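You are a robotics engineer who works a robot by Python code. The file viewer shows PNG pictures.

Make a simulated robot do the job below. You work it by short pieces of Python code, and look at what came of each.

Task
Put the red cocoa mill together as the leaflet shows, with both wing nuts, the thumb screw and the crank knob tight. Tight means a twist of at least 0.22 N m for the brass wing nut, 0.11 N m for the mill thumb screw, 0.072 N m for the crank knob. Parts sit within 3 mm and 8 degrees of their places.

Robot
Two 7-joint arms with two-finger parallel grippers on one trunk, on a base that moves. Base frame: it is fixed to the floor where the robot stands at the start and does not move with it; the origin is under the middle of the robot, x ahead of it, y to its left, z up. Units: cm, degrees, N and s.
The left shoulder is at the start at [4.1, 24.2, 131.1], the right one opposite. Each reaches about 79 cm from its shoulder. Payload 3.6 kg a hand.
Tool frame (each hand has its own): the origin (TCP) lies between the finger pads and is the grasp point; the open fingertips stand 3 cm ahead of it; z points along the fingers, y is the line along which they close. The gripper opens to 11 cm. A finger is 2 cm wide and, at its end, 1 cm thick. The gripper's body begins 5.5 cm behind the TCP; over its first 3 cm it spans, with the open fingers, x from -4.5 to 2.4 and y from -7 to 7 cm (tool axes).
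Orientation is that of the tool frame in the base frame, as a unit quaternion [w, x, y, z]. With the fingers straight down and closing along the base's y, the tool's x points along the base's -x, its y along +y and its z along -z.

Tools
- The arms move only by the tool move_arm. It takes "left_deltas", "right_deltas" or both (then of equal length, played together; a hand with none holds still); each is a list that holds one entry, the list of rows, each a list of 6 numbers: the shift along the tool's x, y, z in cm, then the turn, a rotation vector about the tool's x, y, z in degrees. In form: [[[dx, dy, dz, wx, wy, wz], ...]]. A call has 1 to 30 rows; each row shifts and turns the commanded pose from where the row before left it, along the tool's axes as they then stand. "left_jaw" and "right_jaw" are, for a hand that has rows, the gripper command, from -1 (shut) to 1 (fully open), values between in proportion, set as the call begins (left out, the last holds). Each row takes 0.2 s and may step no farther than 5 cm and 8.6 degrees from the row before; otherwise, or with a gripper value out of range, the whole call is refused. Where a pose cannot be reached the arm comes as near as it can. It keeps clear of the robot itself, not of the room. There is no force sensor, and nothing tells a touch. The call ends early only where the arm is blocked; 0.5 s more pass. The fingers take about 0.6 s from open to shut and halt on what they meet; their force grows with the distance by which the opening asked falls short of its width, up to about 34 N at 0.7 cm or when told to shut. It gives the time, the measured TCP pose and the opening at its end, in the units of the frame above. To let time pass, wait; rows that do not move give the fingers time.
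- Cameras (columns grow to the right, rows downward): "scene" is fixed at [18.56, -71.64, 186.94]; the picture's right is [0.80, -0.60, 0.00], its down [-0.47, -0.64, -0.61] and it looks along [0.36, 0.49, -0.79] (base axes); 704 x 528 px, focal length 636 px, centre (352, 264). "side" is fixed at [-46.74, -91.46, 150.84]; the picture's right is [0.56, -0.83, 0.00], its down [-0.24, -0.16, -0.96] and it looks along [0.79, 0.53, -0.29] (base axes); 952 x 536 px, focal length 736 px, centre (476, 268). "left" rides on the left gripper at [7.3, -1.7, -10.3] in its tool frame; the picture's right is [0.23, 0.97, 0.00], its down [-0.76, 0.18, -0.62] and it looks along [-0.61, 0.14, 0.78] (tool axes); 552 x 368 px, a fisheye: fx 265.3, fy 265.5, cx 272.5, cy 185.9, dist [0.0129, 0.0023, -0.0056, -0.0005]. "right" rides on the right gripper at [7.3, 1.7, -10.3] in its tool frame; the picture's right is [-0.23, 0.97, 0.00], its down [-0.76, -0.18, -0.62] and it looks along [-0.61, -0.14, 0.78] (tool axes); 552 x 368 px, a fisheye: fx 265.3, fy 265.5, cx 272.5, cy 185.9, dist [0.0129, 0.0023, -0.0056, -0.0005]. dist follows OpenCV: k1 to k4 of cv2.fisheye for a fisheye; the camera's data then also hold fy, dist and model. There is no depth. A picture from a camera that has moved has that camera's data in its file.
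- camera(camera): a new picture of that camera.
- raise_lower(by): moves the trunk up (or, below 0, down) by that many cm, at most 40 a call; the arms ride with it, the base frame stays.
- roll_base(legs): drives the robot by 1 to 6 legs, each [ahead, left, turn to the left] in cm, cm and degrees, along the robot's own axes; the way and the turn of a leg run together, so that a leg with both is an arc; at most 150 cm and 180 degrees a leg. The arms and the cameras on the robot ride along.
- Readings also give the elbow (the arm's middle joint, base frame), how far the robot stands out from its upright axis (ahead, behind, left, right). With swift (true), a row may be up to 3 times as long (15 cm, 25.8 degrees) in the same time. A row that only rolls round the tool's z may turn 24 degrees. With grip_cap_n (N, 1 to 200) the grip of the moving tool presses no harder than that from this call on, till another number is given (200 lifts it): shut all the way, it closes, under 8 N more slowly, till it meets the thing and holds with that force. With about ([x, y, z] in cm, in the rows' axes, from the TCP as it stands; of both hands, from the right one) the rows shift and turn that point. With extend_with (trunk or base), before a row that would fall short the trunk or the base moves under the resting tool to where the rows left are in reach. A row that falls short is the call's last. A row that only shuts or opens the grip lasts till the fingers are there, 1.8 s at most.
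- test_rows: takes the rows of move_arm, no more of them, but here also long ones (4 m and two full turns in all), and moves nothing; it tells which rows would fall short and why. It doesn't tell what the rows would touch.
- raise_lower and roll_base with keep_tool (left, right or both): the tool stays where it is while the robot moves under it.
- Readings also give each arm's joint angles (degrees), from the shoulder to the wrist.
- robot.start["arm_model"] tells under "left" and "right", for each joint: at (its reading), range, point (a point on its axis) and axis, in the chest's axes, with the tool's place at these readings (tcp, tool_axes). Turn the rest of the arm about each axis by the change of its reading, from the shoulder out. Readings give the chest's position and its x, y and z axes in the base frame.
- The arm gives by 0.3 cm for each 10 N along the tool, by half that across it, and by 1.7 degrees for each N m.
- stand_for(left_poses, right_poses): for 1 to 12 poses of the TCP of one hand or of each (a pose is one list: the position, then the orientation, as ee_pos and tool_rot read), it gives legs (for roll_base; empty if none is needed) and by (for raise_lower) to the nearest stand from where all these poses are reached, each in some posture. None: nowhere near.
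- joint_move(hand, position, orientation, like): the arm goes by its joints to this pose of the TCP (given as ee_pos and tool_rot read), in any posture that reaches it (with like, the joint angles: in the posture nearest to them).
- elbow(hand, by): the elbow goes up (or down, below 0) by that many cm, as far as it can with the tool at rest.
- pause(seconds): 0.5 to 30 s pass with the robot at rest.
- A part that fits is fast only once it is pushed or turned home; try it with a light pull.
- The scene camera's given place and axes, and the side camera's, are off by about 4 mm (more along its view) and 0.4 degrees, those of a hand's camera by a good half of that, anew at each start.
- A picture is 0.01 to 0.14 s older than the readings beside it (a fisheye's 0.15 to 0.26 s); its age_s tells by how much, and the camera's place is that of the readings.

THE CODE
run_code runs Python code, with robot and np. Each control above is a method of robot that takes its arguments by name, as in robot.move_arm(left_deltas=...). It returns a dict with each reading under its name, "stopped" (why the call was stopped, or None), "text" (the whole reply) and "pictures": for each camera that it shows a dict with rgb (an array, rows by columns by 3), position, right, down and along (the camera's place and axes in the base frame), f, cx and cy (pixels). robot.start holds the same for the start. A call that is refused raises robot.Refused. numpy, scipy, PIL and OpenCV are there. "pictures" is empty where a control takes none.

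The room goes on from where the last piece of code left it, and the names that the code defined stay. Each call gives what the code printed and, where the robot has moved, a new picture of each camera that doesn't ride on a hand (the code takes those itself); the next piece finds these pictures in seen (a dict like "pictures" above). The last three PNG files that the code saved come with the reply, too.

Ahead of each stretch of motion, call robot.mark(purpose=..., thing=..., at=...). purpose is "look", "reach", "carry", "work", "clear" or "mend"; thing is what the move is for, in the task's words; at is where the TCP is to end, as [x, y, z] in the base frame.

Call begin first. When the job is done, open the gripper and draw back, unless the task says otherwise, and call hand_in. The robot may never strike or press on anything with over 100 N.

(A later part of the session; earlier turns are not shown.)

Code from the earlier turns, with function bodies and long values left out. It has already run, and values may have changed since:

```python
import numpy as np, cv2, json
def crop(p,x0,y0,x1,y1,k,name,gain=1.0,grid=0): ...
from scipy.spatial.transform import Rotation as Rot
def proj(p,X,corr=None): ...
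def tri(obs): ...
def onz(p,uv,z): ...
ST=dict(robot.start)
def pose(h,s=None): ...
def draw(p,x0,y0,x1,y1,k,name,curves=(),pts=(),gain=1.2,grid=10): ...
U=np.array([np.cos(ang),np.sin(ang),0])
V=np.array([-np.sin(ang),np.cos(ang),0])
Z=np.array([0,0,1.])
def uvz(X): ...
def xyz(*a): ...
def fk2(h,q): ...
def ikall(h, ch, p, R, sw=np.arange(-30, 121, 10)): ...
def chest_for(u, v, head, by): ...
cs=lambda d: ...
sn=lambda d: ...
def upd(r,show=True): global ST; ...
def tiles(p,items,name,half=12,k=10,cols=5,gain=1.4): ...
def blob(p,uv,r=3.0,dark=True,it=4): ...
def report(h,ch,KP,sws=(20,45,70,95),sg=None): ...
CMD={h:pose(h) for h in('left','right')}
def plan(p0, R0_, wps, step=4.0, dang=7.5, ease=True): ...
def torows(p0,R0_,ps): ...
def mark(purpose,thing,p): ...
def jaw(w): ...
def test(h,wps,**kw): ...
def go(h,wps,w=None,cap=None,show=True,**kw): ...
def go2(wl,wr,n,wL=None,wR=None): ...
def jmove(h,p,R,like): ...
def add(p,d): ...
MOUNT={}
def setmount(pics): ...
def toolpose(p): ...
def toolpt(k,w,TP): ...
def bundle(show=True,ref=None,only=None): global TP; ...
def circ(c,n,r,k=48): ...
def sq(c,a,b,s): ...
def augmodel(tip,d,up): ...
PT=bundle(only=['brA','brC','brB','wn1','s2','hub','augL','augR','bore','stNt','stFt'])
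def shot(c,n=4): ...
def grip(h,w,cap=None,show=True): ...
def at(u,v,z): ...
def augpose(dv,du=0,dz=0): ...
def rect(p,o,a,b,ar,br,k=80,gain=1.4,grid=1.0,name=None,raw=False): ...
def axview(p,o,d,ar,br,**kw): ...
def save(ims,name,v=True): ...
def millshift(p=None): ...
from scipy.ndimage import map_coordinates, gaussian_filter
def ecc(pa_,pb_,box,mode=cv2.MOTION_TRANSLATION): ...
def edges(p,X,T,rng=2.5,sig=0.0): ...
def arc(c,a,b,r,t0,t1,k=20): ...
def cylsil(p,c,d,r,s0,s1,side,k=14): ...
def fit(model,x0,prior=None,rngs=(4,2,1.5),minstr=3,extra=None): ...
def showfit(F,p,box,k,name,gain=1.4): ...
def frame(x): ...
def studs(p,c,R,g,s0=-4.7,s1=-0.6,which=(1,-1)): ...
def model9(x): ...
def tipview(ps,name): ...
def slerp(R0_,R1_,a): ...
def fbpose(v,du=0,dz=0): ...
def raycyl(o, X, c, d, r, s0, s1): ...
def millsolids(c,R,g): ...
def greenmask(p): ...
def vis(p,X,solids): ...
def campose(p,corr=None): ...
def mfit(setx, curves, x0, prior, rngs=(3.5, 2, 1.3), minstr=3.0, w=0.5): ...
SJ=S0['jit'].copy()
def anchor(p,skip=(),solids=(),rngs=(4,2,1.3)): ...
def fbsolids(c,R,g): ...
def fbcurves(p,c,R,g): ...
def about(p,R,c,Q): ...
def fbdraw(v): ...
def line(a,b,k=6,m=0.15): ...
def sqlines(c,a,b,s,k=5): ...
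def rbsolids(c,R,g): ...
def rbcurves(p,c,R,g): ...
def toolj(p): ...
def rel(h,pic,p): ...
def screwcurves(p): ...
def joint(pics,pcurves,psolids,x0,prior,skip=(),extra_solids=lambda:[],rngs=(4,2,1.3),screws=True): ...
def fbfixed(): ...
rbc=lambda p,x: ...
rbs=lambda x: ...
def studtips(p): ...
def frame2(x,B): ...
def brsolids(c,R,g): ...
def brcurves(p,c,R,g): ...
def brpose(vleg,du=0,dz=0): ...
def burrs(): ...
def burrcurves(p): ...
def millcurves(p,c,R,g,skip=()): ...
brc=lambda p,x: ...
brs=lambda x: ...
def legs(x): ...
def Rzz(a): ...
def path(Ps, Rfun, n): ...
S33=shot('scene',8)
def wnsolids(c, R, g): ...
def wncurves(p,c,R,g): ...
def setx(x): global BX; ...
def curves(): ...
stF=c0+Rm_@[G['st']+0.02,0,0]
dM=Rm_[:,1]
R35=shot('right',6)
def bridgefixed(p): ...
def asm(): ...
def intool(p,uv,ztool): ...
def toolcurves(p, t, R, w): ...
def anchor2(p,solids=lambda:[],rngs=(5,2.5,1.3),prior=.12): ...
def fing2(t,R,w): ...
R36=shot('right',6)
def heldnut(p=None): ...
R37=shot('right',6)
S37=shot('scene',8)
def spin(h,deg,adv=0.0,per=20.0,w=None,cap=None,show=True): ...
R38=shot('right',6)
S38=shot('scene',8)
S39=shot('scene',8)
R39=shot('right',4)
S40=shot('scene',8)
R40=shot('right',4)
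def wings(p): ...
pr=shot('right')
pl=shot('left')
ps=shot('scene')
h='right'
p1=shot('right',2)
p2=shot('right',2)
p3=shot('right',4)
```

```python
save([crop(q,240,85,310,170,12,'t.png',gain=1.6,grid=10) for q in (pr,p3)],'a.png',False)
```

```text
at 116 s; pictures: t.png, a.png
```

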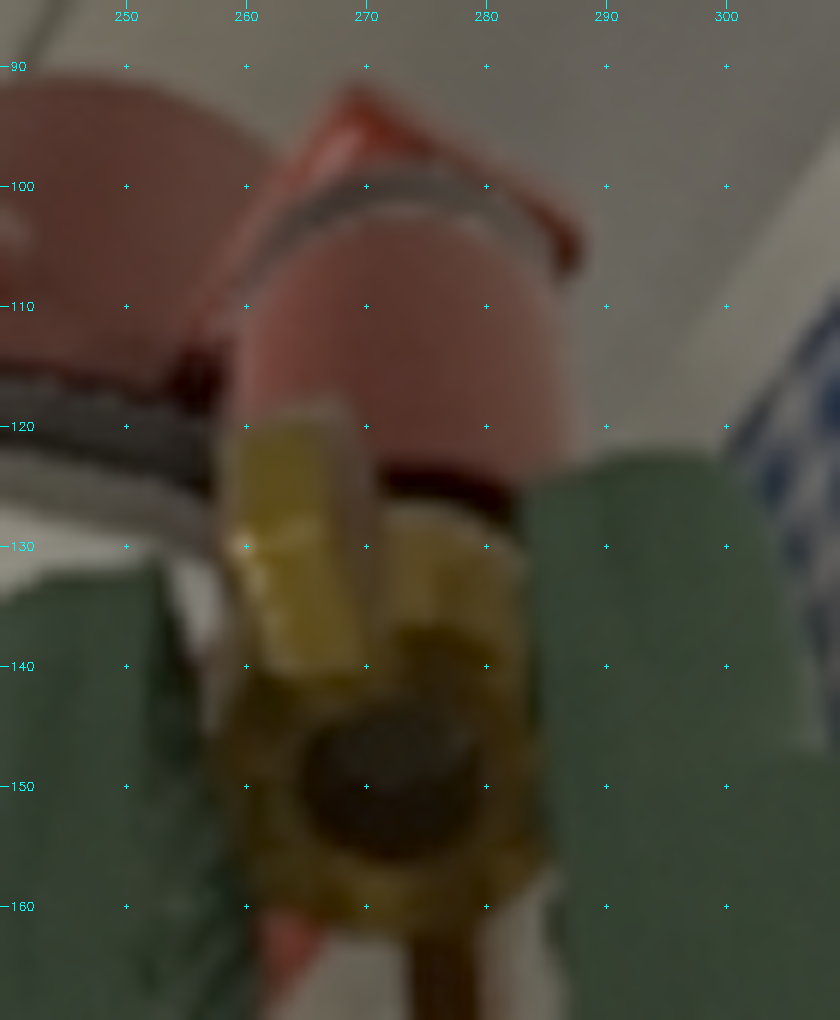

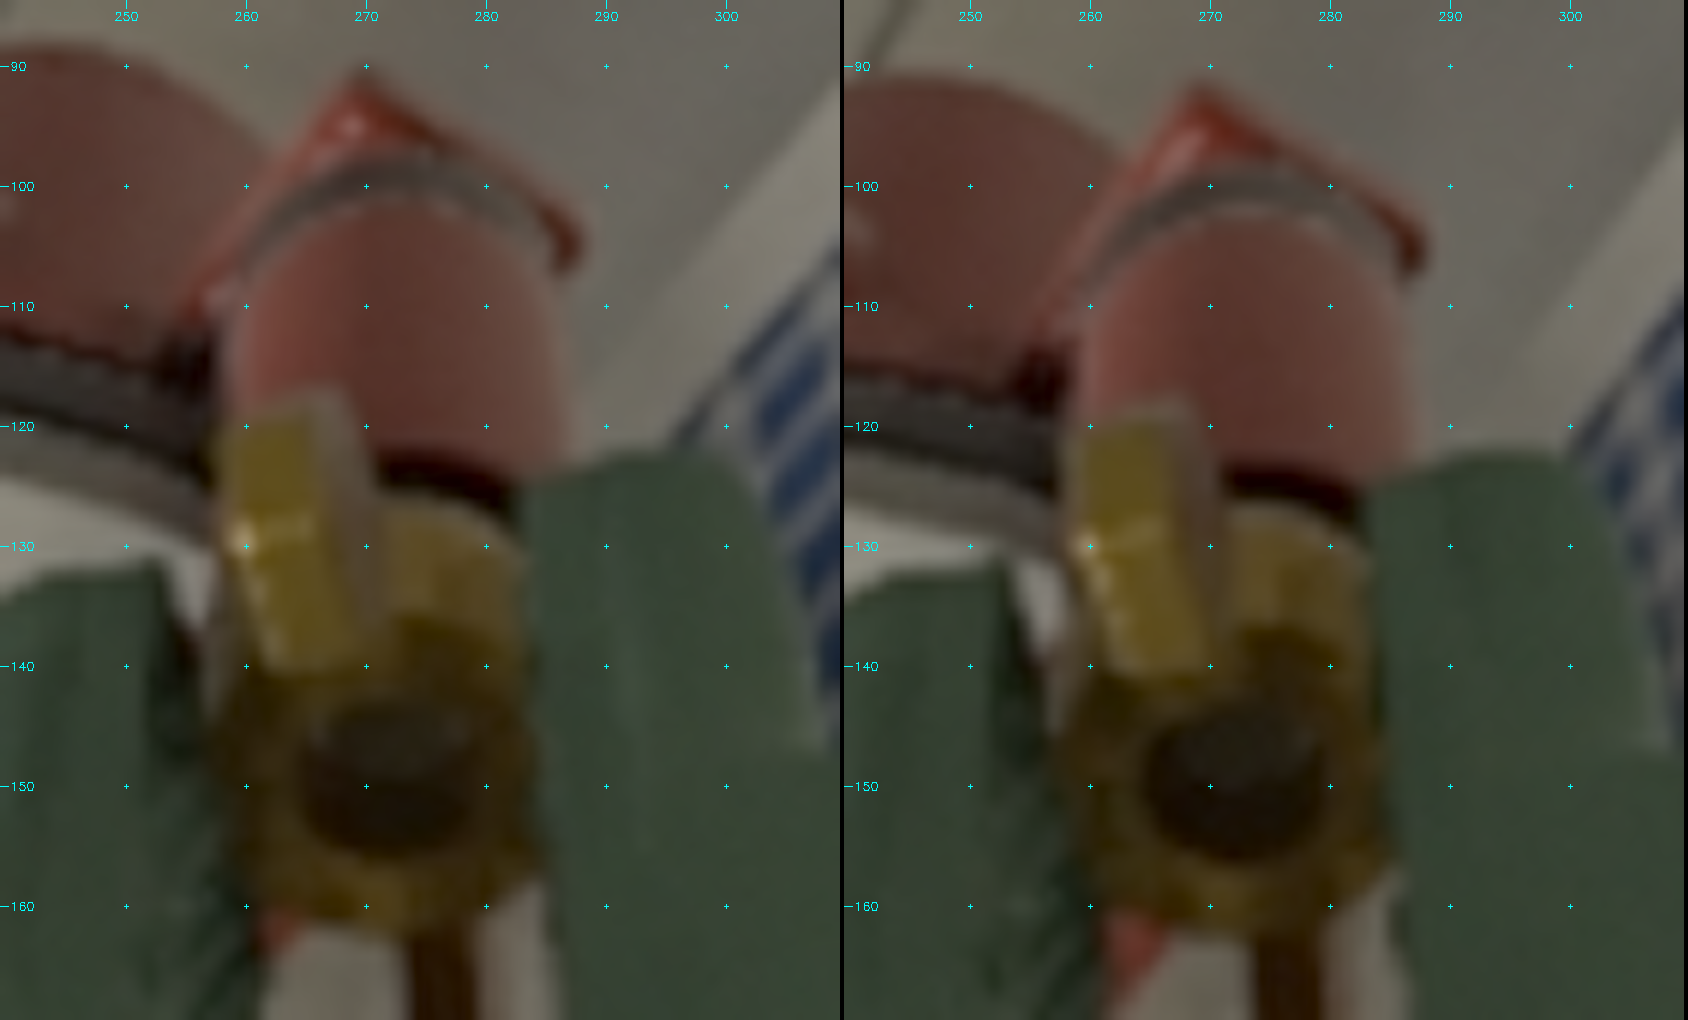

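```python
def prof(p,xs,y0,y1,ch=None):
    a=p['f32'][y0:y1,xs[0]:xs[1]]
    return (a.mean(2) if ch is None else a[...,ch]).mean(1)
for q in (pr,p3):
    print(np.round(prof(q,(273,277),118,131),1))
for q in (pr,p3):
    print(np.round(prof(q,(270,275),140,158),1))
print('ear',ecc(pr,p3,(255,88,290,112)))
print('nut',ecc(pr,p3,(257,134,284,163)))
print('wing',ecc(pr,p3,(256,115,272,142)))
print('wing2',ecc(pr,p3,(268,165,284,192)))
```

```text
[26.4 25.5 25.8 24.9 12.   3.8  2.   3.8 17.5 31.9 35.2 32.8 31.9]
[26.7 25.7 25.7 26.2 23.7 12.9  3.   1.4  6.9 29.7 35.  32.2 30.7]
[16.1 14.6 14.3 10.6  7.6  7.7  8.2  8.2  8.2  6.6  3.9  3.8  3.8  3.8  3.8  4.6  8.5 15.7]
[15.9 13.7 13.4  9.9  7.4  6.8  7.   7.1  7.   6.8  5.3  3.5  3.4  3.5  3.4  3.6  5.6 13.8]
ear (0.88, array([0.17, 0.99], dtype=float32))
nut (0.83, array([0.44, 0.35], dtype=float32))
wing (0.85, array([0.33, 0.87], dtype=float32))
wing2 (0.82, array([ 0.36, -0.07], dtype=float32))
at 116 s; pictures: none, as the robot has not moved
```

```python
def gap(p,xs=(273,277),y0=114,y1=134):
    g=prof(p,xs,y0,y1); i=int(np.argmin(g[4:16]))+4; lo=g[i]
    hi1=g[max(0,i-6):i].max(); hi2=g[i:i+6].max()
    def cross(j,step,th):
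        while 0<j<len(g)-1 and g[j]<th: j+=step
        return j-step*(g[j]-th)/(g[j]-g[j-step]+1e-9)
    a=cross(i,-1,(lo+hi1)/2); b=cross(i,1,(lo+hi2)/2)
    return round(a+y0,2),round(b+y0,2),round(b-a,2),round(float(lo),1)
def cycle(h,wopen,back=180,fwd=180,adv=0.07,badv=0.0,cap=None):
    grip(h,wopen,show=False); spin(h,-back,adv=badv,per=22.5,show=False); grip(h,0,cap=cap,show=False)
    spin(h,fwd,adv=adv,per=22.5); return shot(h,4)
print(gap(pr),gap(p3))
NP=[pr,p3]
for i in range(3):
    q=cycle('right',5.2,badv=-0.03 if i==0 else 0); NP.append(q); g=gap(q); print(g,wings(q))
    if g[2]<2.0 or abs(wings(q))>8: break
save([crop(q,240,85,310,200,6,'t.png',gain=1.6) for q in NP],'a.png',False)
```

```text
(np.float32(121.83), np.float32(126.07), np.float32(4.24), 2.0) (np.float32(122.91), np.float32(126.5), np.float32(3.58), 1.4)
spin 180 t 121.2 [ 85.35 -31.86 109.95] err [-0.1  -0.08 -0.09] [ 0.12  0.21 -0.23] w 1.48 q [ 50.  23. -30.  52. 150. -81. 158.]
(np.float32(122.24), np.float32(125.33), np.float32(3.09), 2.6) 1.2
spin 180 t 126.4 [ 85.45 -31.77 110.02] err [-0.01 -0.06 -0.02] [ 0.08  0.1  -0.34] w 1.47 q [ 50.  23. -30.  52. 150. -80. 158.]
(np.float32(124.45), np.float32(127.44), np.float32(2.98), 3.4) 1.8
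spin 180 t 132.1 [ 85.43 -31.76 110.07] err [-0.02 -0.12  0.03] [ 0.05  0.18 -0.27] w 1.51 q [ 49.  23. -29.  52. 149. -80. 158.]
(np.float32(124.21), np.float32(126.66), np.float32(2.46), 5.4) 2.9
at 132 s; pictures: scene, side, t.png
```

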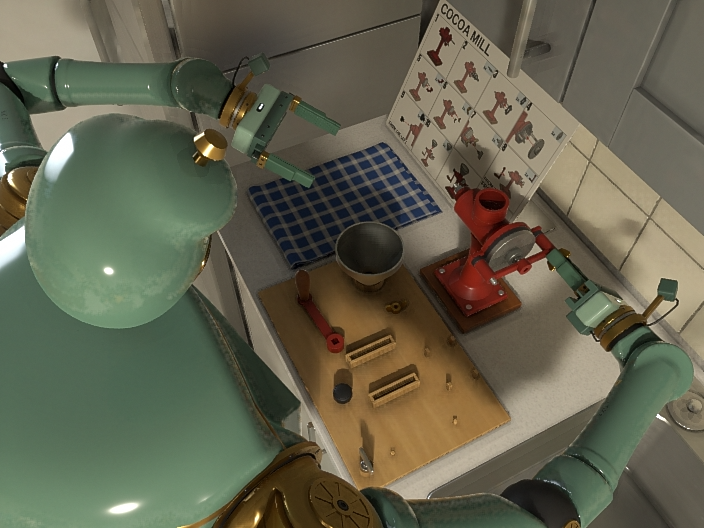

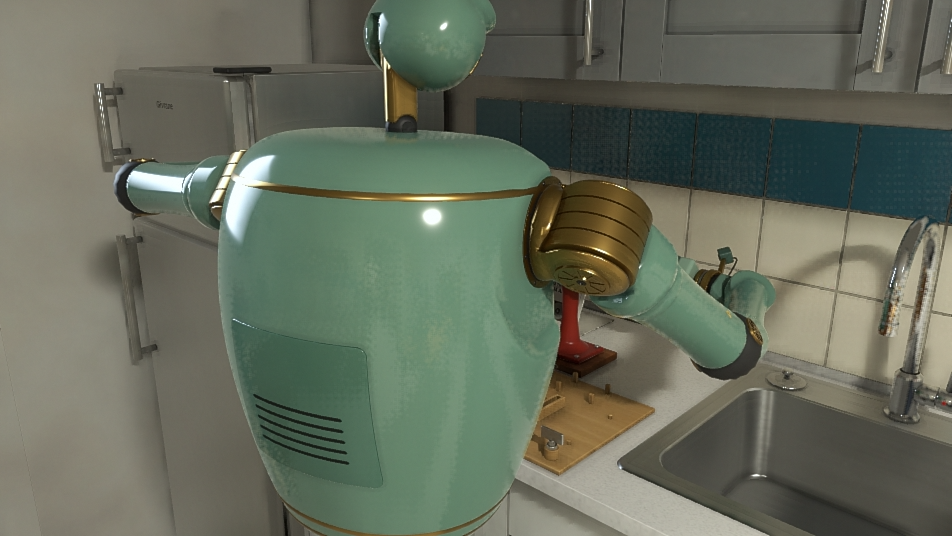

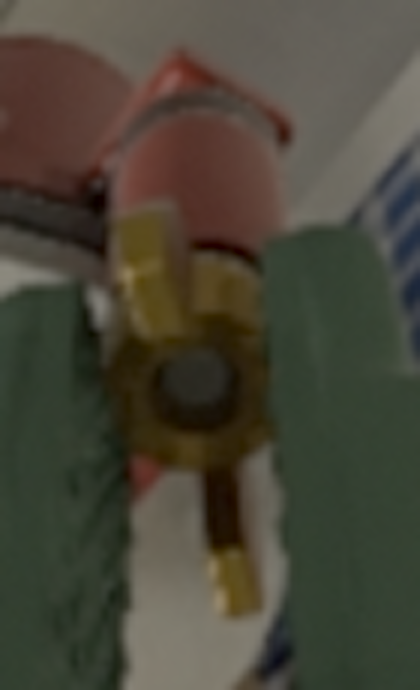

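```python
def gapa(p,xs=(273,277),y0=114,y1=134,gam=1.0):
    g=prof(p,xs,y0,y1)**gam; i=int(np.argmin(g[4:16]))+4
    h1=g[i-5:i-3].mean(); h2=g[i+3:i+5].mean()
    return round(float((1-g[i-4:i]/h1).sum()+(1-g[i+1:i+4]/h2).sum()+1-g[i]/((h1+h2)/2)),2)
print([gapa(q) for q in NP]); print([gapa(q,gam=2.2) for q in NP])
for q in NP: print(np.round(prof(q,(273,277),118,132)).astype(int))
save([crop(q,240,85,310,200,5,'t.png',gain=1.6) for q in NP],'b.png',False)
```

```text
[3.75, 3.28, 2.65, 2.54, 1.96]
[4.71, 4.05, 3.44, 3.5, 2.64]
[26 25 26 25 12  4  2  4 18 32 35 33 32 32]
[27 26 26 26 24 13  3  1  7 30 35 32 31 31]
[28 27 27 27 17  8  3 11 34 35 34 32 32 32]
[26 25 25 24 25 24 19  8  3 12 27 34 32 31]
[26 25 25 25 25 24 18  6  5 25 31 30 29 29]
at 132 s; pictures: t.png, b.png
```

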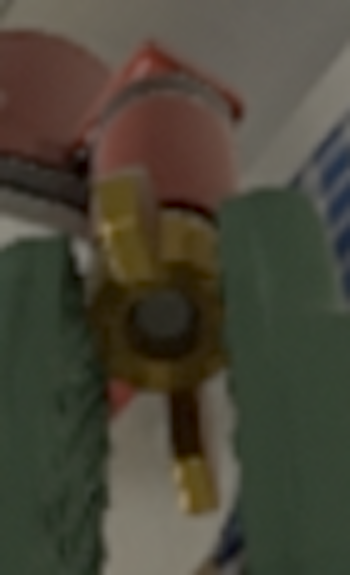

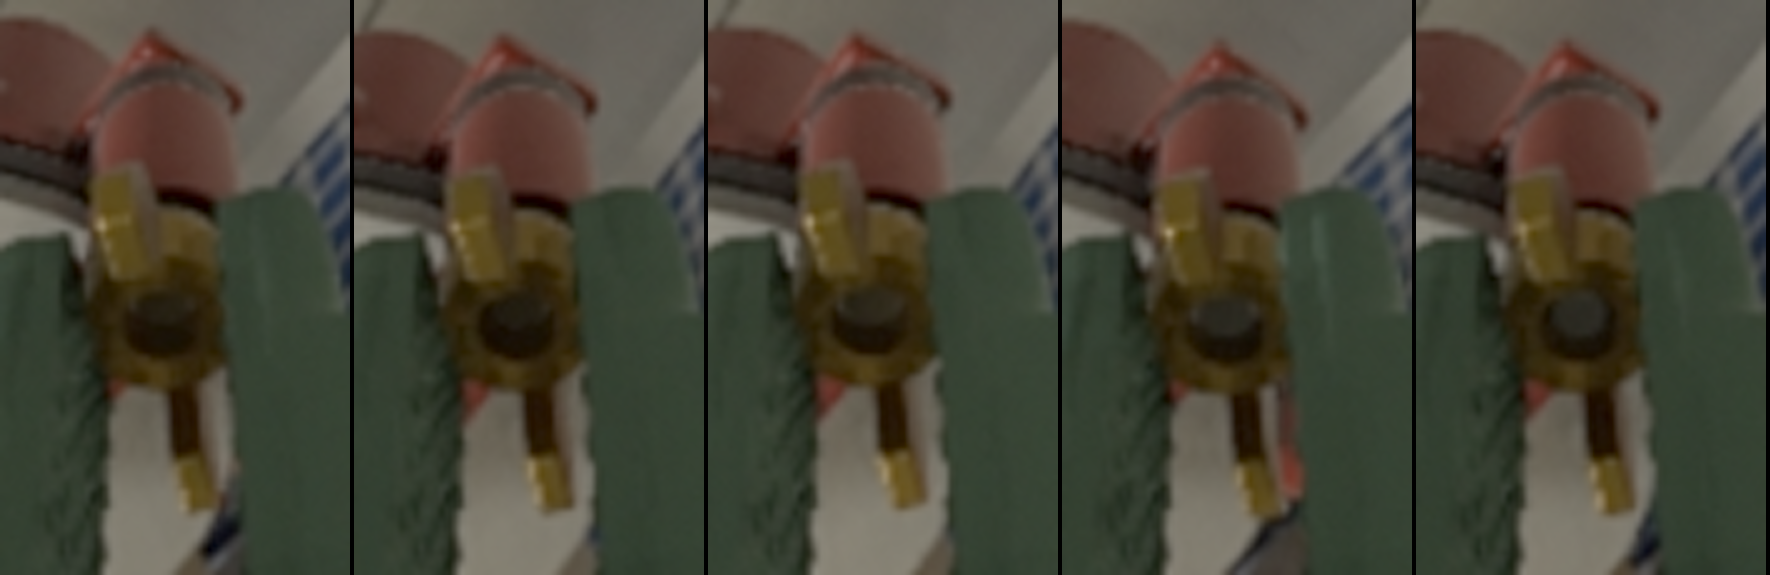

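```python
def rollerr(h):
    pm,R=pose(h); return round(float(np.degrees(Rot.from_matrix(CMD[h][1].T@R).as_rotvec())[2]),2)
def cycle_ck(h,wopen,segs=(60,60,60),adv=0.06,back=180,meas=wings,lim=7,elim=0.65):
    grip(h,wopen,show=False); spin(h,-back,per=22.5,show=False); grip(h,0,show=False)
    q0=shot(h,2); w0=meas(q0); out=[q0]; print('gripped',ST[h+'_gripper_width'],w0,rollerr(h))
    for s in segs:
        spin(h,s,adv=adv*s/180,per=20,show=False); q=shot(h,3); out.append(q); w=meas(q); e=rollerr(h)
        print('  +',s,'wings',w,'rollerr',e,'w',ST[h+'_gripper_width'],uvz(pose(h)[0]),'j7',round(ST[h+'_joint angles'][6]),'t',ST['clock'])
        if abs(w)>lim or abs(e)>elim: return out,True
    return out,False
out,st=cycle_ck('right',5.2)
if not st: print(gapa(out[-1]))
save([crop(q,235,85,315,200,5,'t.png',gain=1.6) for q in out],'b.png',False)
```

```text
gripped 1.47 -0.1 -0.01
  + 60 wings 4.2 rollerr 0.18 w 1.47 [ 85.43 -31.75 110.03] j7 47 t 136.4
  + 60 wings 1.0 rollerr -0.11 w 1.47 [ 85.43 -31.72 110.03] j7 103 t 137.5
  + 60 wings 0.6 rollerr 0.29 w 1.47 [ 85.52 -31.55 109.93] j7 158 t 138.5
1.45
at 139 s; pictures: scene, side, t.png, b.png
```

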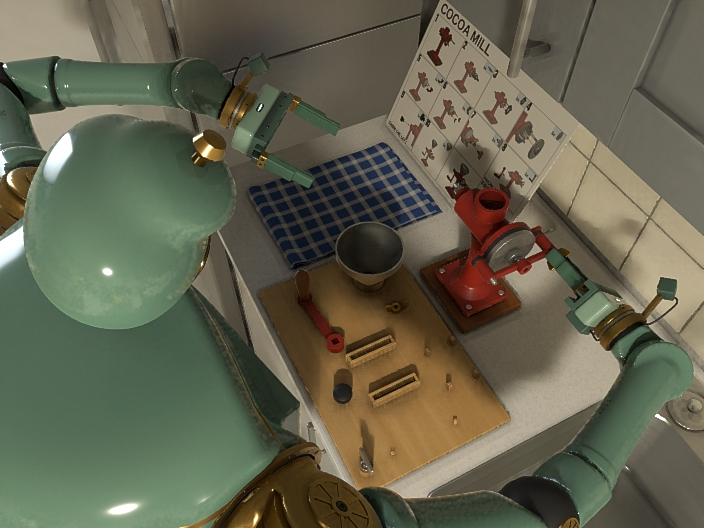

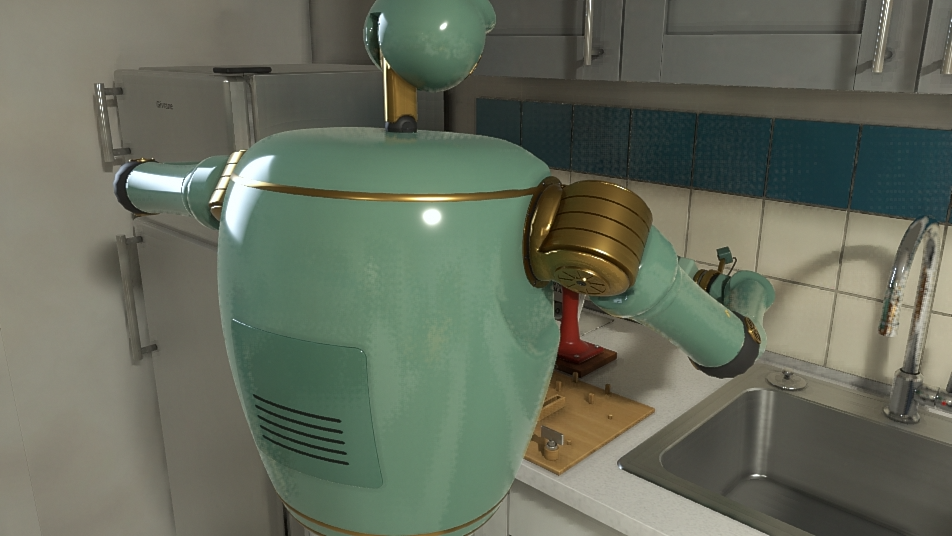

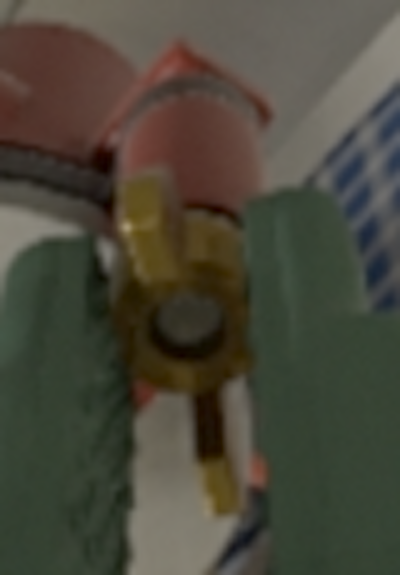

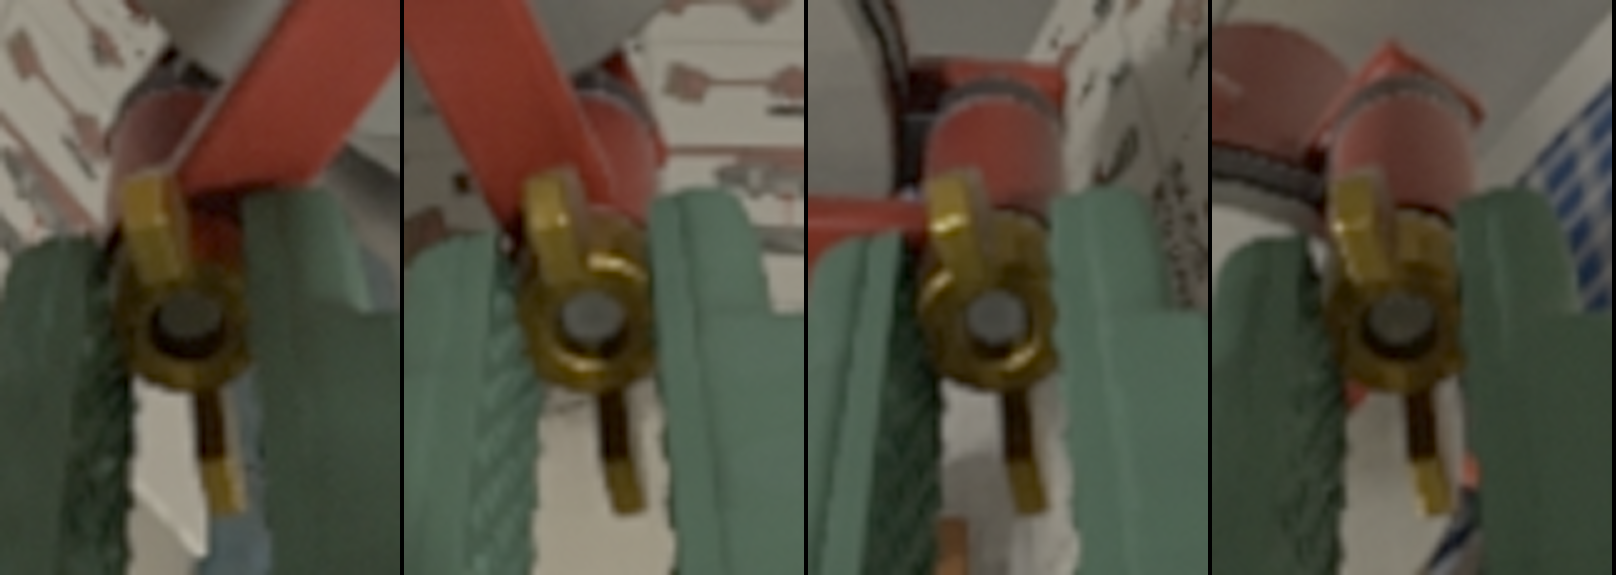

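```python
def cycle_ck(h,wopen,segs=(60,60,60),adv=0.06,badv=-0.06,back=180,meas=wings,lim=7,elim=0.75):
    grip(h,wopen,show=False); spin(h,-back,adv=badv,per=22.5,show=False); grip(h,0,show=False)
    q0=shot(h,2); w0=meas(q0); out=[q0]; print('gripped',ST[h+'_gripper_width'],w0,rollerr(h))
    for s in segs:
        spin(h,s,adv=adv*s/180,per=20,show=False); q=shot(h,3); out.append(q); w=meas(q); e=rollerr(h)
        print('  +',s,'wings',w,'rollerr',e,'w',ST[h+'_gripper_width'],uvz(pose(h)[0]),'j7',round(ST[h+'_joint angles'][6]),'t',ST['clock'])
        if abs(w)>lim or abs(e)>elim: return out,True
    return out,False
for i in range(2):
    out,st=cycle_ck('right',5.2)
    if st: break
    print(gapa(out[-1]))
save([crop(q,235,85,315,200,5,'b.png',gain=1.6) for q in out],'b.png',False)
```

```text
gripped 1.47 0.2 -0.05
  + 60 wings 4.2 rollerr 0.17 w 1.47 [ 85.49 -31.63 110.  ] j7 47 t 142.9
  + 60 wings -0.8 rollerr 0.12 w 1.47 [ 85.33 -31.59 109.97] j7 103 t 143.9
  + 60 wings 0.2 rollerr 0.28 w 1.47 [ 85.29 -31.57 109.98] j7 158 t 144.9
1.3
gripped 1.47 0.1 -0.09
  + 60 wings 2.9 rollerr 0.03 w 1.46 [ 85.42 -31.56 110.02] j7 47 t 149.3
  + 60 wings 10.8 rollerr -0.75 w 1.63 [ 85.36 -31.62 109.92] j7 102 t 150.5
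at 150 s; pictures: scene, side, b.png
```

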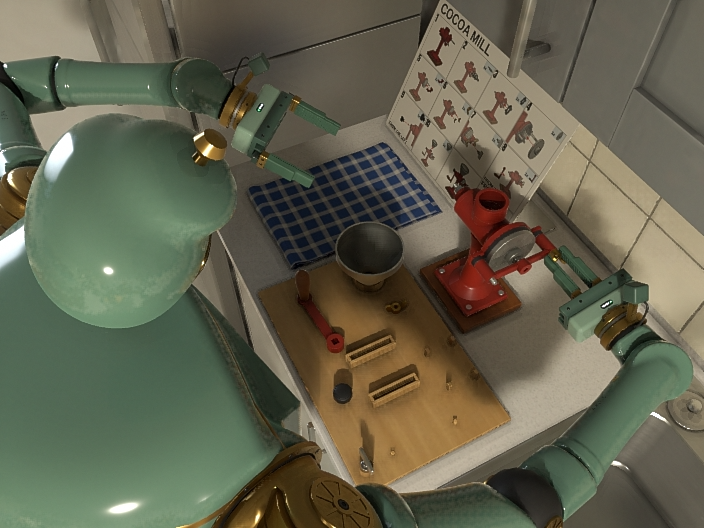

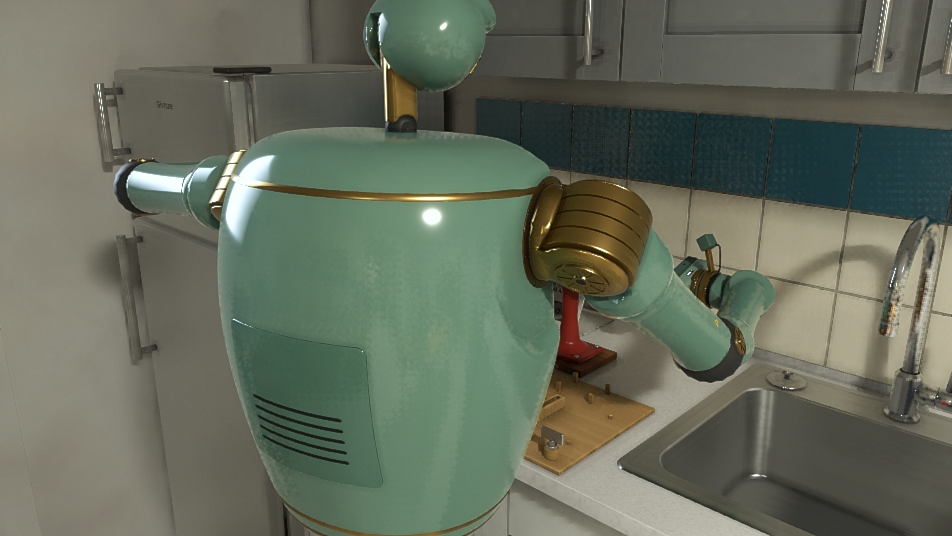

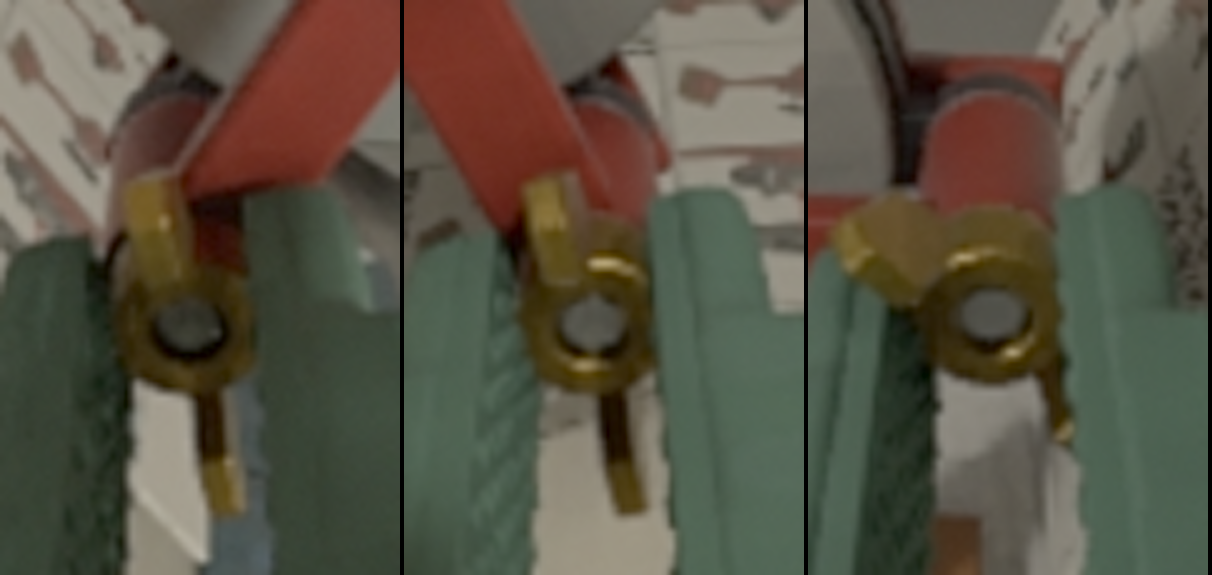

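```python
T1=shot('right',6)
mark('clear','brass wing nut',CMD['right'][0])
grip('right',4.8)
T2=shot('right',6)
def bgrot(pa_,pb_,mask=None,h='right'):
    # turn of the hand between two of its pictures, from far features
    ga=pa_['f32'].mean(2); gb=pb_['f32'].mean(2)
    n=lambda g: np.clip(128+4*(g-gaussian_filter(g,6)),0,255).astype(np.uint8)
    A,B=n(ga),n(gb); m=np.zeros(A.shape,np.uint8); m[5:200,30:520]=255; m[105:,190:350]=0
    if mask is not None: m=mask
    pts=cv2.goodFeaturesToTrack(A,300,0.03,5,mask=m)
    q,s,e=cv2.calcOpticalFlowPyrLK(A,B,pts,None,winSize=(15,15),maxLevel=2)
    a=pts[s[:,0]==1,0]; b=q[s[:,0]==1,0]
    K=np.array([[265.3,0,272.5],[0,265.5,185.9],[0,0,1]]); D=np.array([0.0129,0.0023,-0.0056,-0.0005])
    def rays(x):
        u=cv2.fisheye.undistortPoints(x.reshape(-1,1,2).astype(np.float64),K,D)[:,0]; r=np.c_[u,np.ones(len(u))]; return r/np.linalg.norm(r,axis=1)[:,None]
    ra,rb=rays(a),rays(b); mt,mR=MOUNT[h]; ra=ra@mR.T; rb=rb@mR.T
    w=np.ones(len(ra))
    for it in range(10):
        Q,_=Rot.align_vectors(ra,rb,weights=w); r=np.linalg.norm(Q.apply(rb)-ra,axis=1); w=1/(1+(r/0.001)**2)
    return np.degrees(Q.as_rotvec()).round(2),len(ra),round(float(np.median(r)*265),2)
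print(bgrot(T1,T2),rollerr('right'))
save([crop(q,0,0,552,260,1.7,'b.png',gain=1.3) for q in (T1,T2)],'b.png',True)
print(list(PT.keys()))
```

```text
grip 4.81 [ 85.55 -31.58 109.89] None t 151.0
(array([-0.25,  0.11,  0.98]), 258, 0.5) 0.41
['brA', 'brC', 'brB', 'crH', 'knob', 'bd1', 'bd2', 's1', 's2', 's3', 'stNt', 'stFt', 'stNb', 'stFb', 'bore', 'throat', 'hop', 'augR', 'earN', 'earF', 'hub', 'wn1', 'wn2', 'tsL', 'tsR', 'handle', 'augL']
at 151 s; pictures: scene, side, b.png
```

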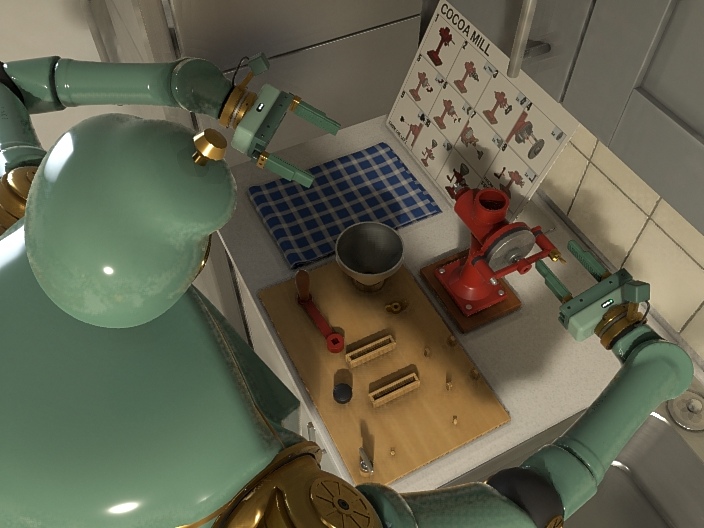

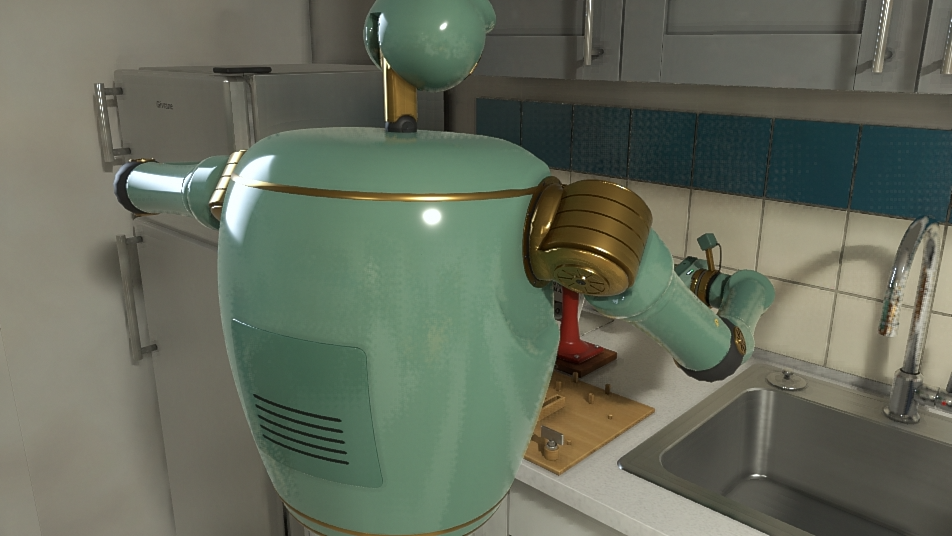

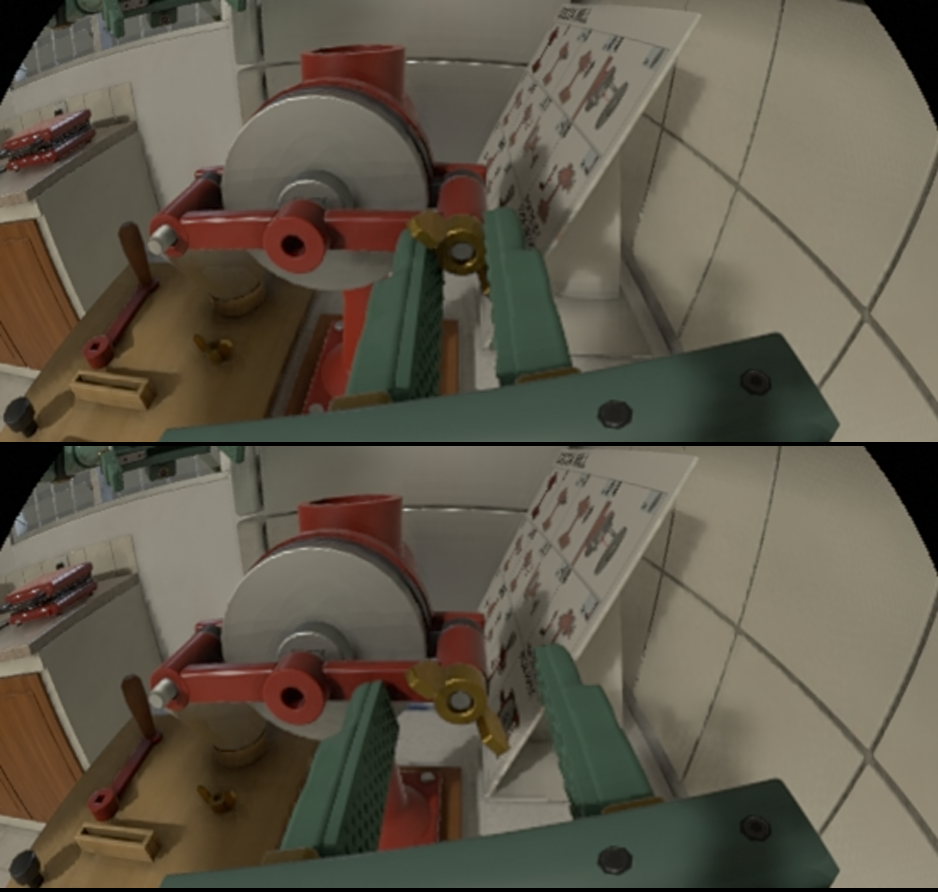

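```python
print({k:uvz(v) for k,v in PT.items()})
```

```text
{'brA': array([ 52.19, -39.41,  95.17]), 'brC': array([ 57.8 , -39.43,  96.01]), 'brB': array([ 63.39, -39.47,  95.2 ]), 'crH': array([ 52.8 , -18.5 ,  93.39]), 'knob': array([ 49.51, -27.76,  94.31]), 'bd1': array([ 45.16, -42.87,  91.53]), 'bd2': array([ 71.83, -42.98,  91.6 ]), 's1': array([ 76.52, -14.33,  93.8 ]), 's2': array([ 76.5 , -23.16,  93.82]), 's3': array([ 83.37, -23.18,  93.73]), 'stNt': array([ 74.23, -29.22, 110.15]), 'stFt': array([ 85.39, -29.24, 110.15]), 'stNb': array([ 74.24, -24.36, 110.01]), 'stFb': array([ 85.46, -24.49, 110.06]), 'bore': array([ 79.72, -24.4 , 110.27]), 'throat': array([ 79.91, -18.79, 115.31]), 'hop': array([ 64.51,  -8.61, 100.99]), 'augR': array([ 68.16, -38.38,  94.02]), 'earN': array([ 51.59, -23.  ,  96.3 ]), 'earF': array([ 62.96, -22.88,  96.21]), 'hub': array([ 57.33, -32.05,  96.06]), 'wn1': array([ 61.37, -35.29,  92.88]), 'wn2': array([ 65.62, -16.62,  92.51]), 'tsL': array([ 47.46, -37.74,  96.09]), 'tsR': array([ 47.45, -41.47,  95.97]), 'handle': array([52.03, -7.5 , 99.78]), 'augL': array([ 68.18, -20.61,  94.21])}
at 151 s; pictures: none, as the robot has not moved
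```

```python
S5=shot('scene',6); S5['jit']=SJ.copy(); L5=shot('left',6)
F=anchor2(T2); 
F=anchor2(L5,prior=.3)
hop=PT['hop']; wn=PT['wn2']
circ=lambda c,r: arc(c,U,V,r,0,360,60)[0]
t,R=toolpose(T2)
body=[[t+R@np.array(a) for a in np.linspace([2.4,-7,-5.5],[2.4,7,-5.5],20)],[t+R@np.array(a) for a in np.linspace([2.4,7,-8.5],[2.4,7,-5.5],5)]]
T2n=dict(T2); T2n['jit']=np.zeros(6)
a=draw(T2n,0,150,552,368,2,'a.png',curves=body,grid=0)
b=draw(T2,90,160,180,230,8,'b.png',curves=[circ(xyz(65.5,-16.7,92.9),0.82)],pts=[wn],gain=1.6)
c=draw(S5,325,215,420,325,6,'b.png',curves=[circ(hop,5.25),circ(xyz(65.5,-16.7,92.9),0.82)],gain=1.4)
d=draw(L5,200,130,320,235,6,'b.png',curves=[circ(hop,5.25),circ(xyz(65.5,-16.7,92.9),0.82)],gain=1.4)
save([b,c,d],'b.png',False)
```

```text
anchor right [-0.09 -0.19 -0.06 -0.22  0.06 -0.16] [0.02 0.02 0.02 0.06 0.08 0.06] tool [ 85.52 -31.52 110.2 ] z [-0.02 57.3  -0.36]
anchor left [ 0.21  0.09 -0.   -0.07 -0.04  0.02] [0.07 0.07 0.05 0.09 0.08 0.08] tool [ 57.82   0.07 120.19] z [ 37.47 -37.54 -21.68]
at 151 s; pictures: a.png
```

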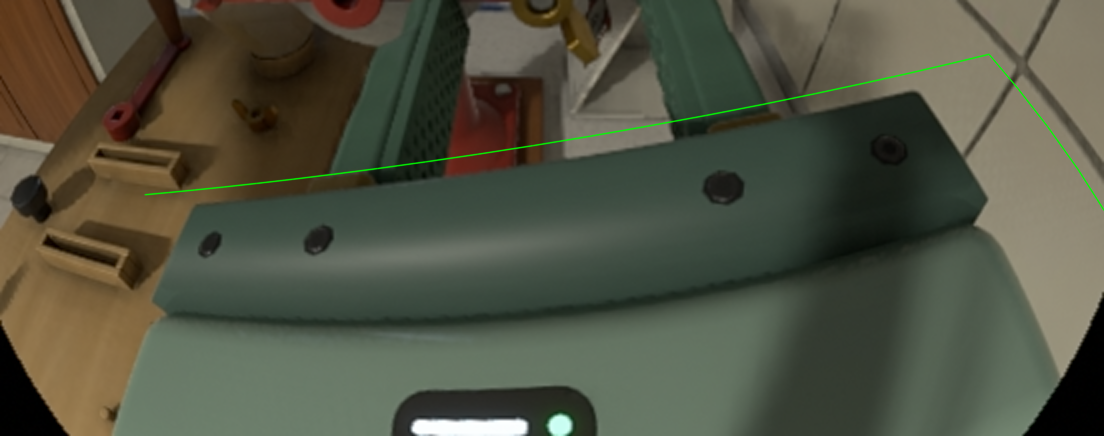

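View b.png

```text
The path b.png is not an absolute path, it should start with `/`. Maybe you meant /b.png?
```

```python
save([b,c,d],'c.png',False)
```

```text
at 151 s; pictures: none, as the robot has not moved
```

```python
save([b,c],'c.png',False); save([d],'d.png')
```

```text
at 151 s; pictures: c.png, d.png
```

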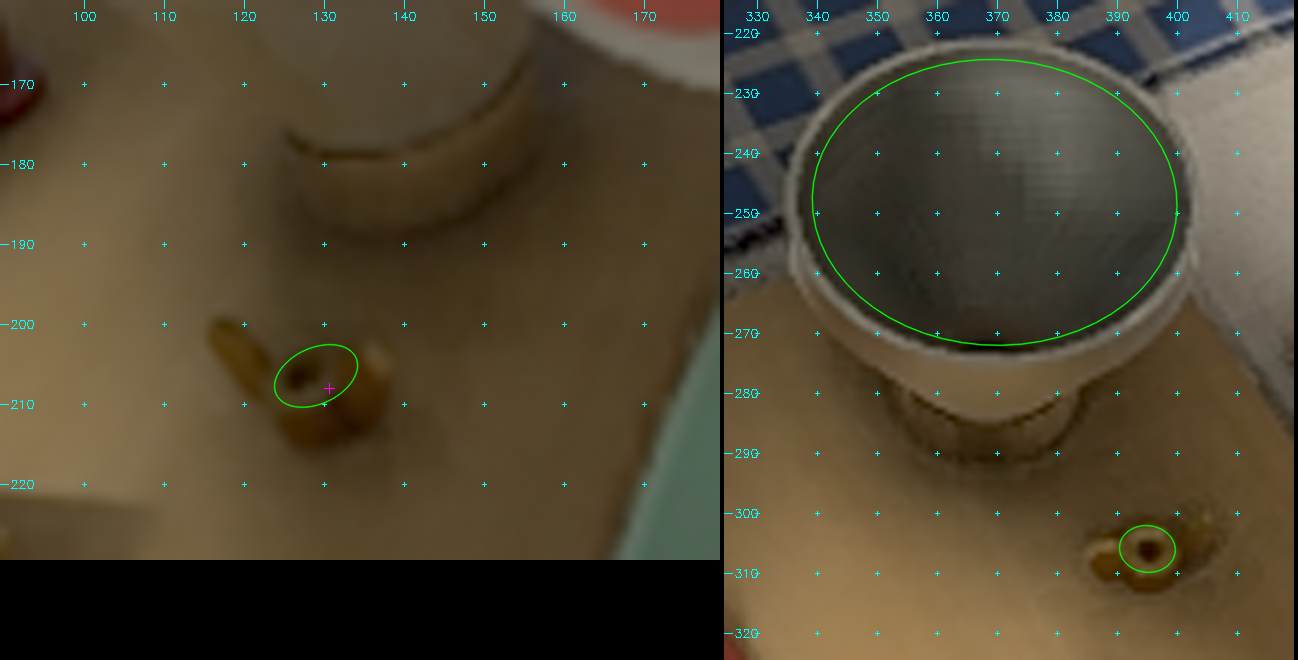

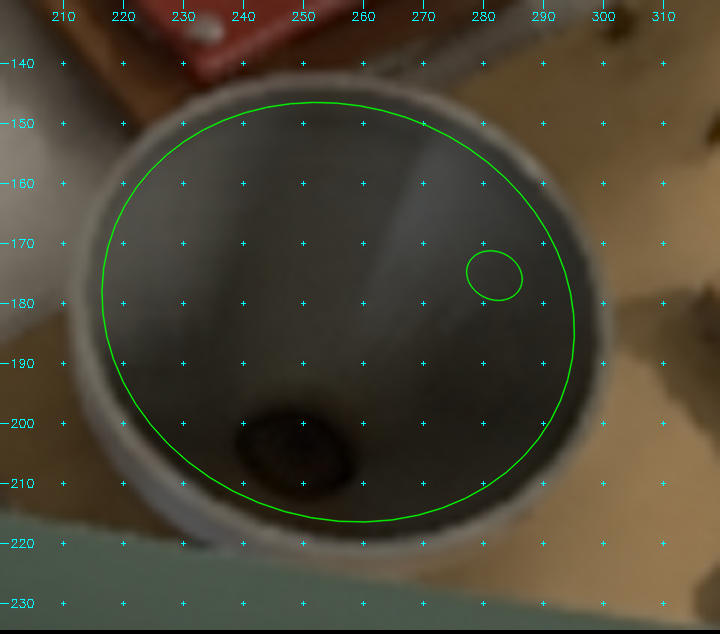

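```python
hx=np.array([64.51,-8.61,100.99,5.95])
def setx(x):
    global hx; hx=x.copy()
def curves():
    c=xyz(*hx[:3]); out=[]
    for p in (S5,L5):
        t,_=campose(p); d=(c-t); d[2]=0; d/=np.linalg.norm(d); e=np.cross(Z,d)
        X,T=arc(c,d,e,hx[3],-75,75,40); out.append((p,X,T,[]))
        X,T=arc(c,d,e,hx[3]-0.33,100,260,40); out.append((p,X,T,[]))
    return out
x,sd,F=mfit(setx,curves,hx,[.3,.3,.3,.3],(2,1.3)); print(x,sd)
hop=xyz(*hx[:3])
c=draw(S5,325,215,420,325,6,'b.png',curves=[circ(hop,hx[3]),circ(hop-1.5*Z,hx[3])],gain=1.4)
d=draw(L5,200,130,320,235,6,'b.png',curves=[circ(hop,hx[3]),circ(hop-1.5*Z,hx[3])],gain=1.4)
save([c,d],'c.png',False)
t,R=toolj(T2)
im=rect(T2,t+0.95*R[:,0],R[:,1],R[:,2],(-7.5,7.5),(-8,4),k=60,name='d.png')
n2=tri([(S5,np.array([395.2,306.2])),(T2,np.array([127.0,206.6]))]); print(uvz(n2),proj(S5,n2),proj(T2,n2))
```

```text
[ 64.47  -8.58 100.93   5.92] [0.02 0.01 0.02 0.01]
[ 65.38 -16.95  93.14] [395.23 306.54] [127.12 206.35]
at 151 s; pictures: b.png, c.png, d.png
```

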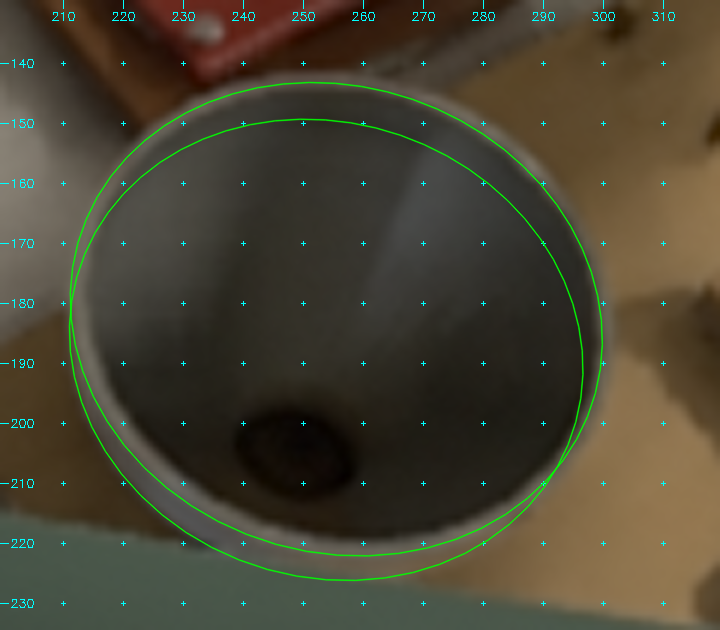

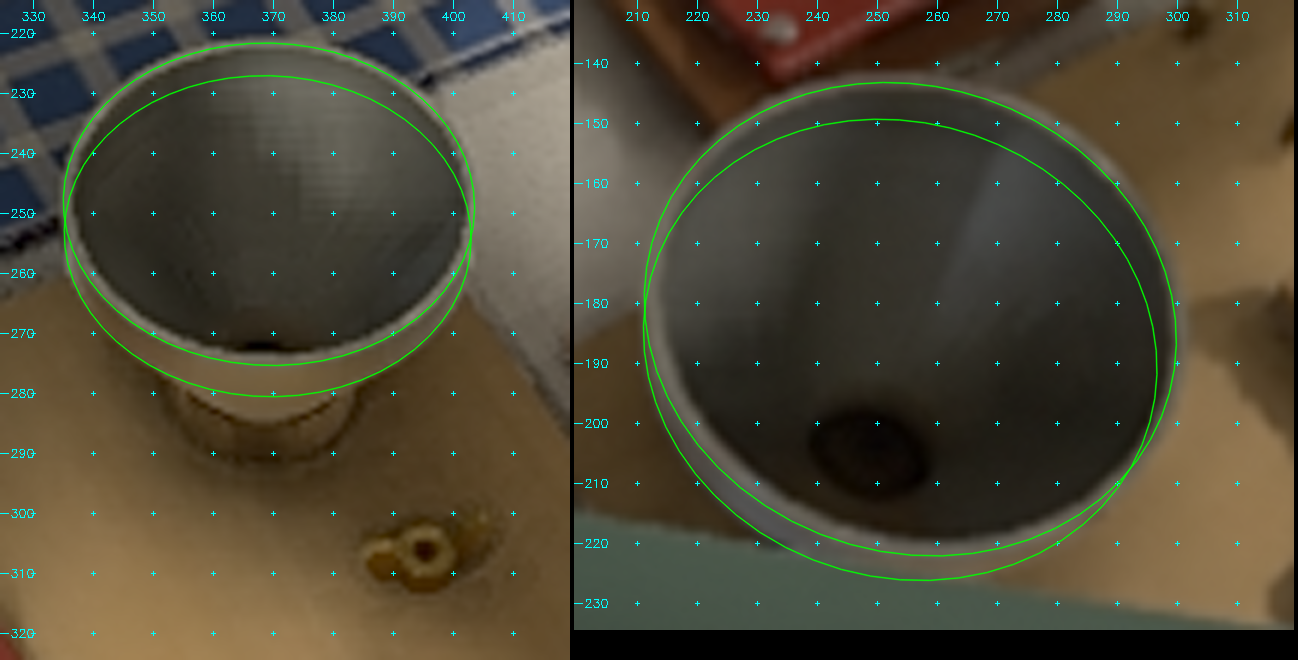

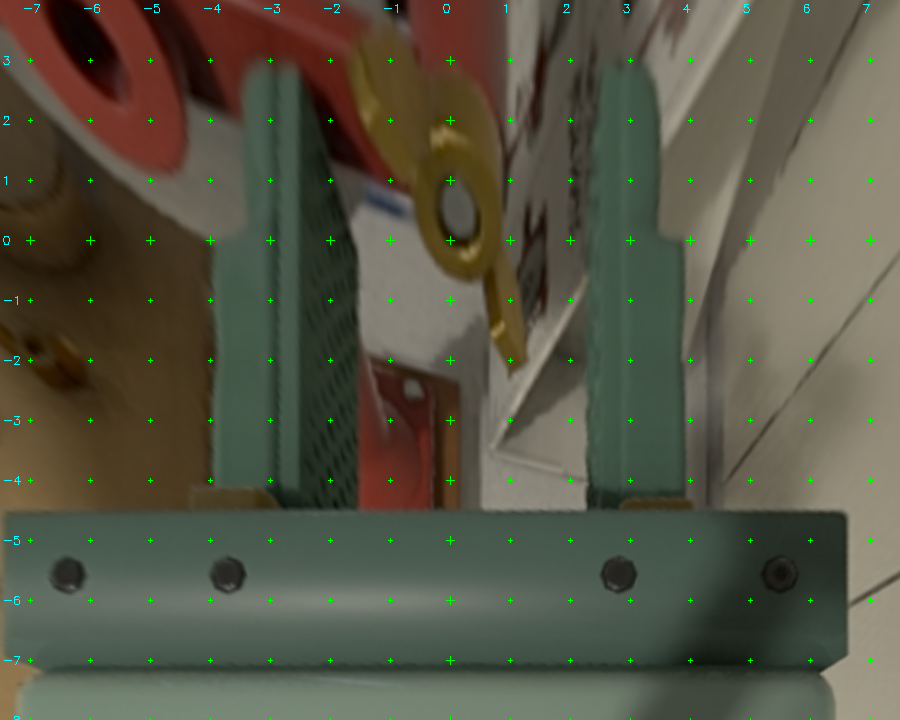

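```python
wa=onz(S5,np.array([386.5,306.0]),94.0); wb=onz(S5,np.array([405.0,300.5]),94.0); print(uvz(wa),uvz(wb),np.degrees(np.arctan2(*(uvz(wb-wa)[[1,0]]))))
wa=tri([(S5,np.array([386.5,305.5])),(T2,np.array([116.8,200.3]))]); wb=tri([(S5,np.array([405.0,300.5])),(T2,np.array([136.3,203.3]))]); print(uvz(wa),uvz(wb),np.degrees(np.arctan2(*(uvz(wb-wa)[[1,0]]))),uvz((wa+wb)/2))
```

```text
[ 63.76 -16.62  94.  ] [ 67.21 -17.09  94.  ] -7.828176898363061
[ 63.77 -16.61  93.99] [ 67.23 -17.06  93.94] -7.307605237910365 [ 65.5  -16.83  93.96]
at 151 s; pictures: none, as the robot has not moved
```

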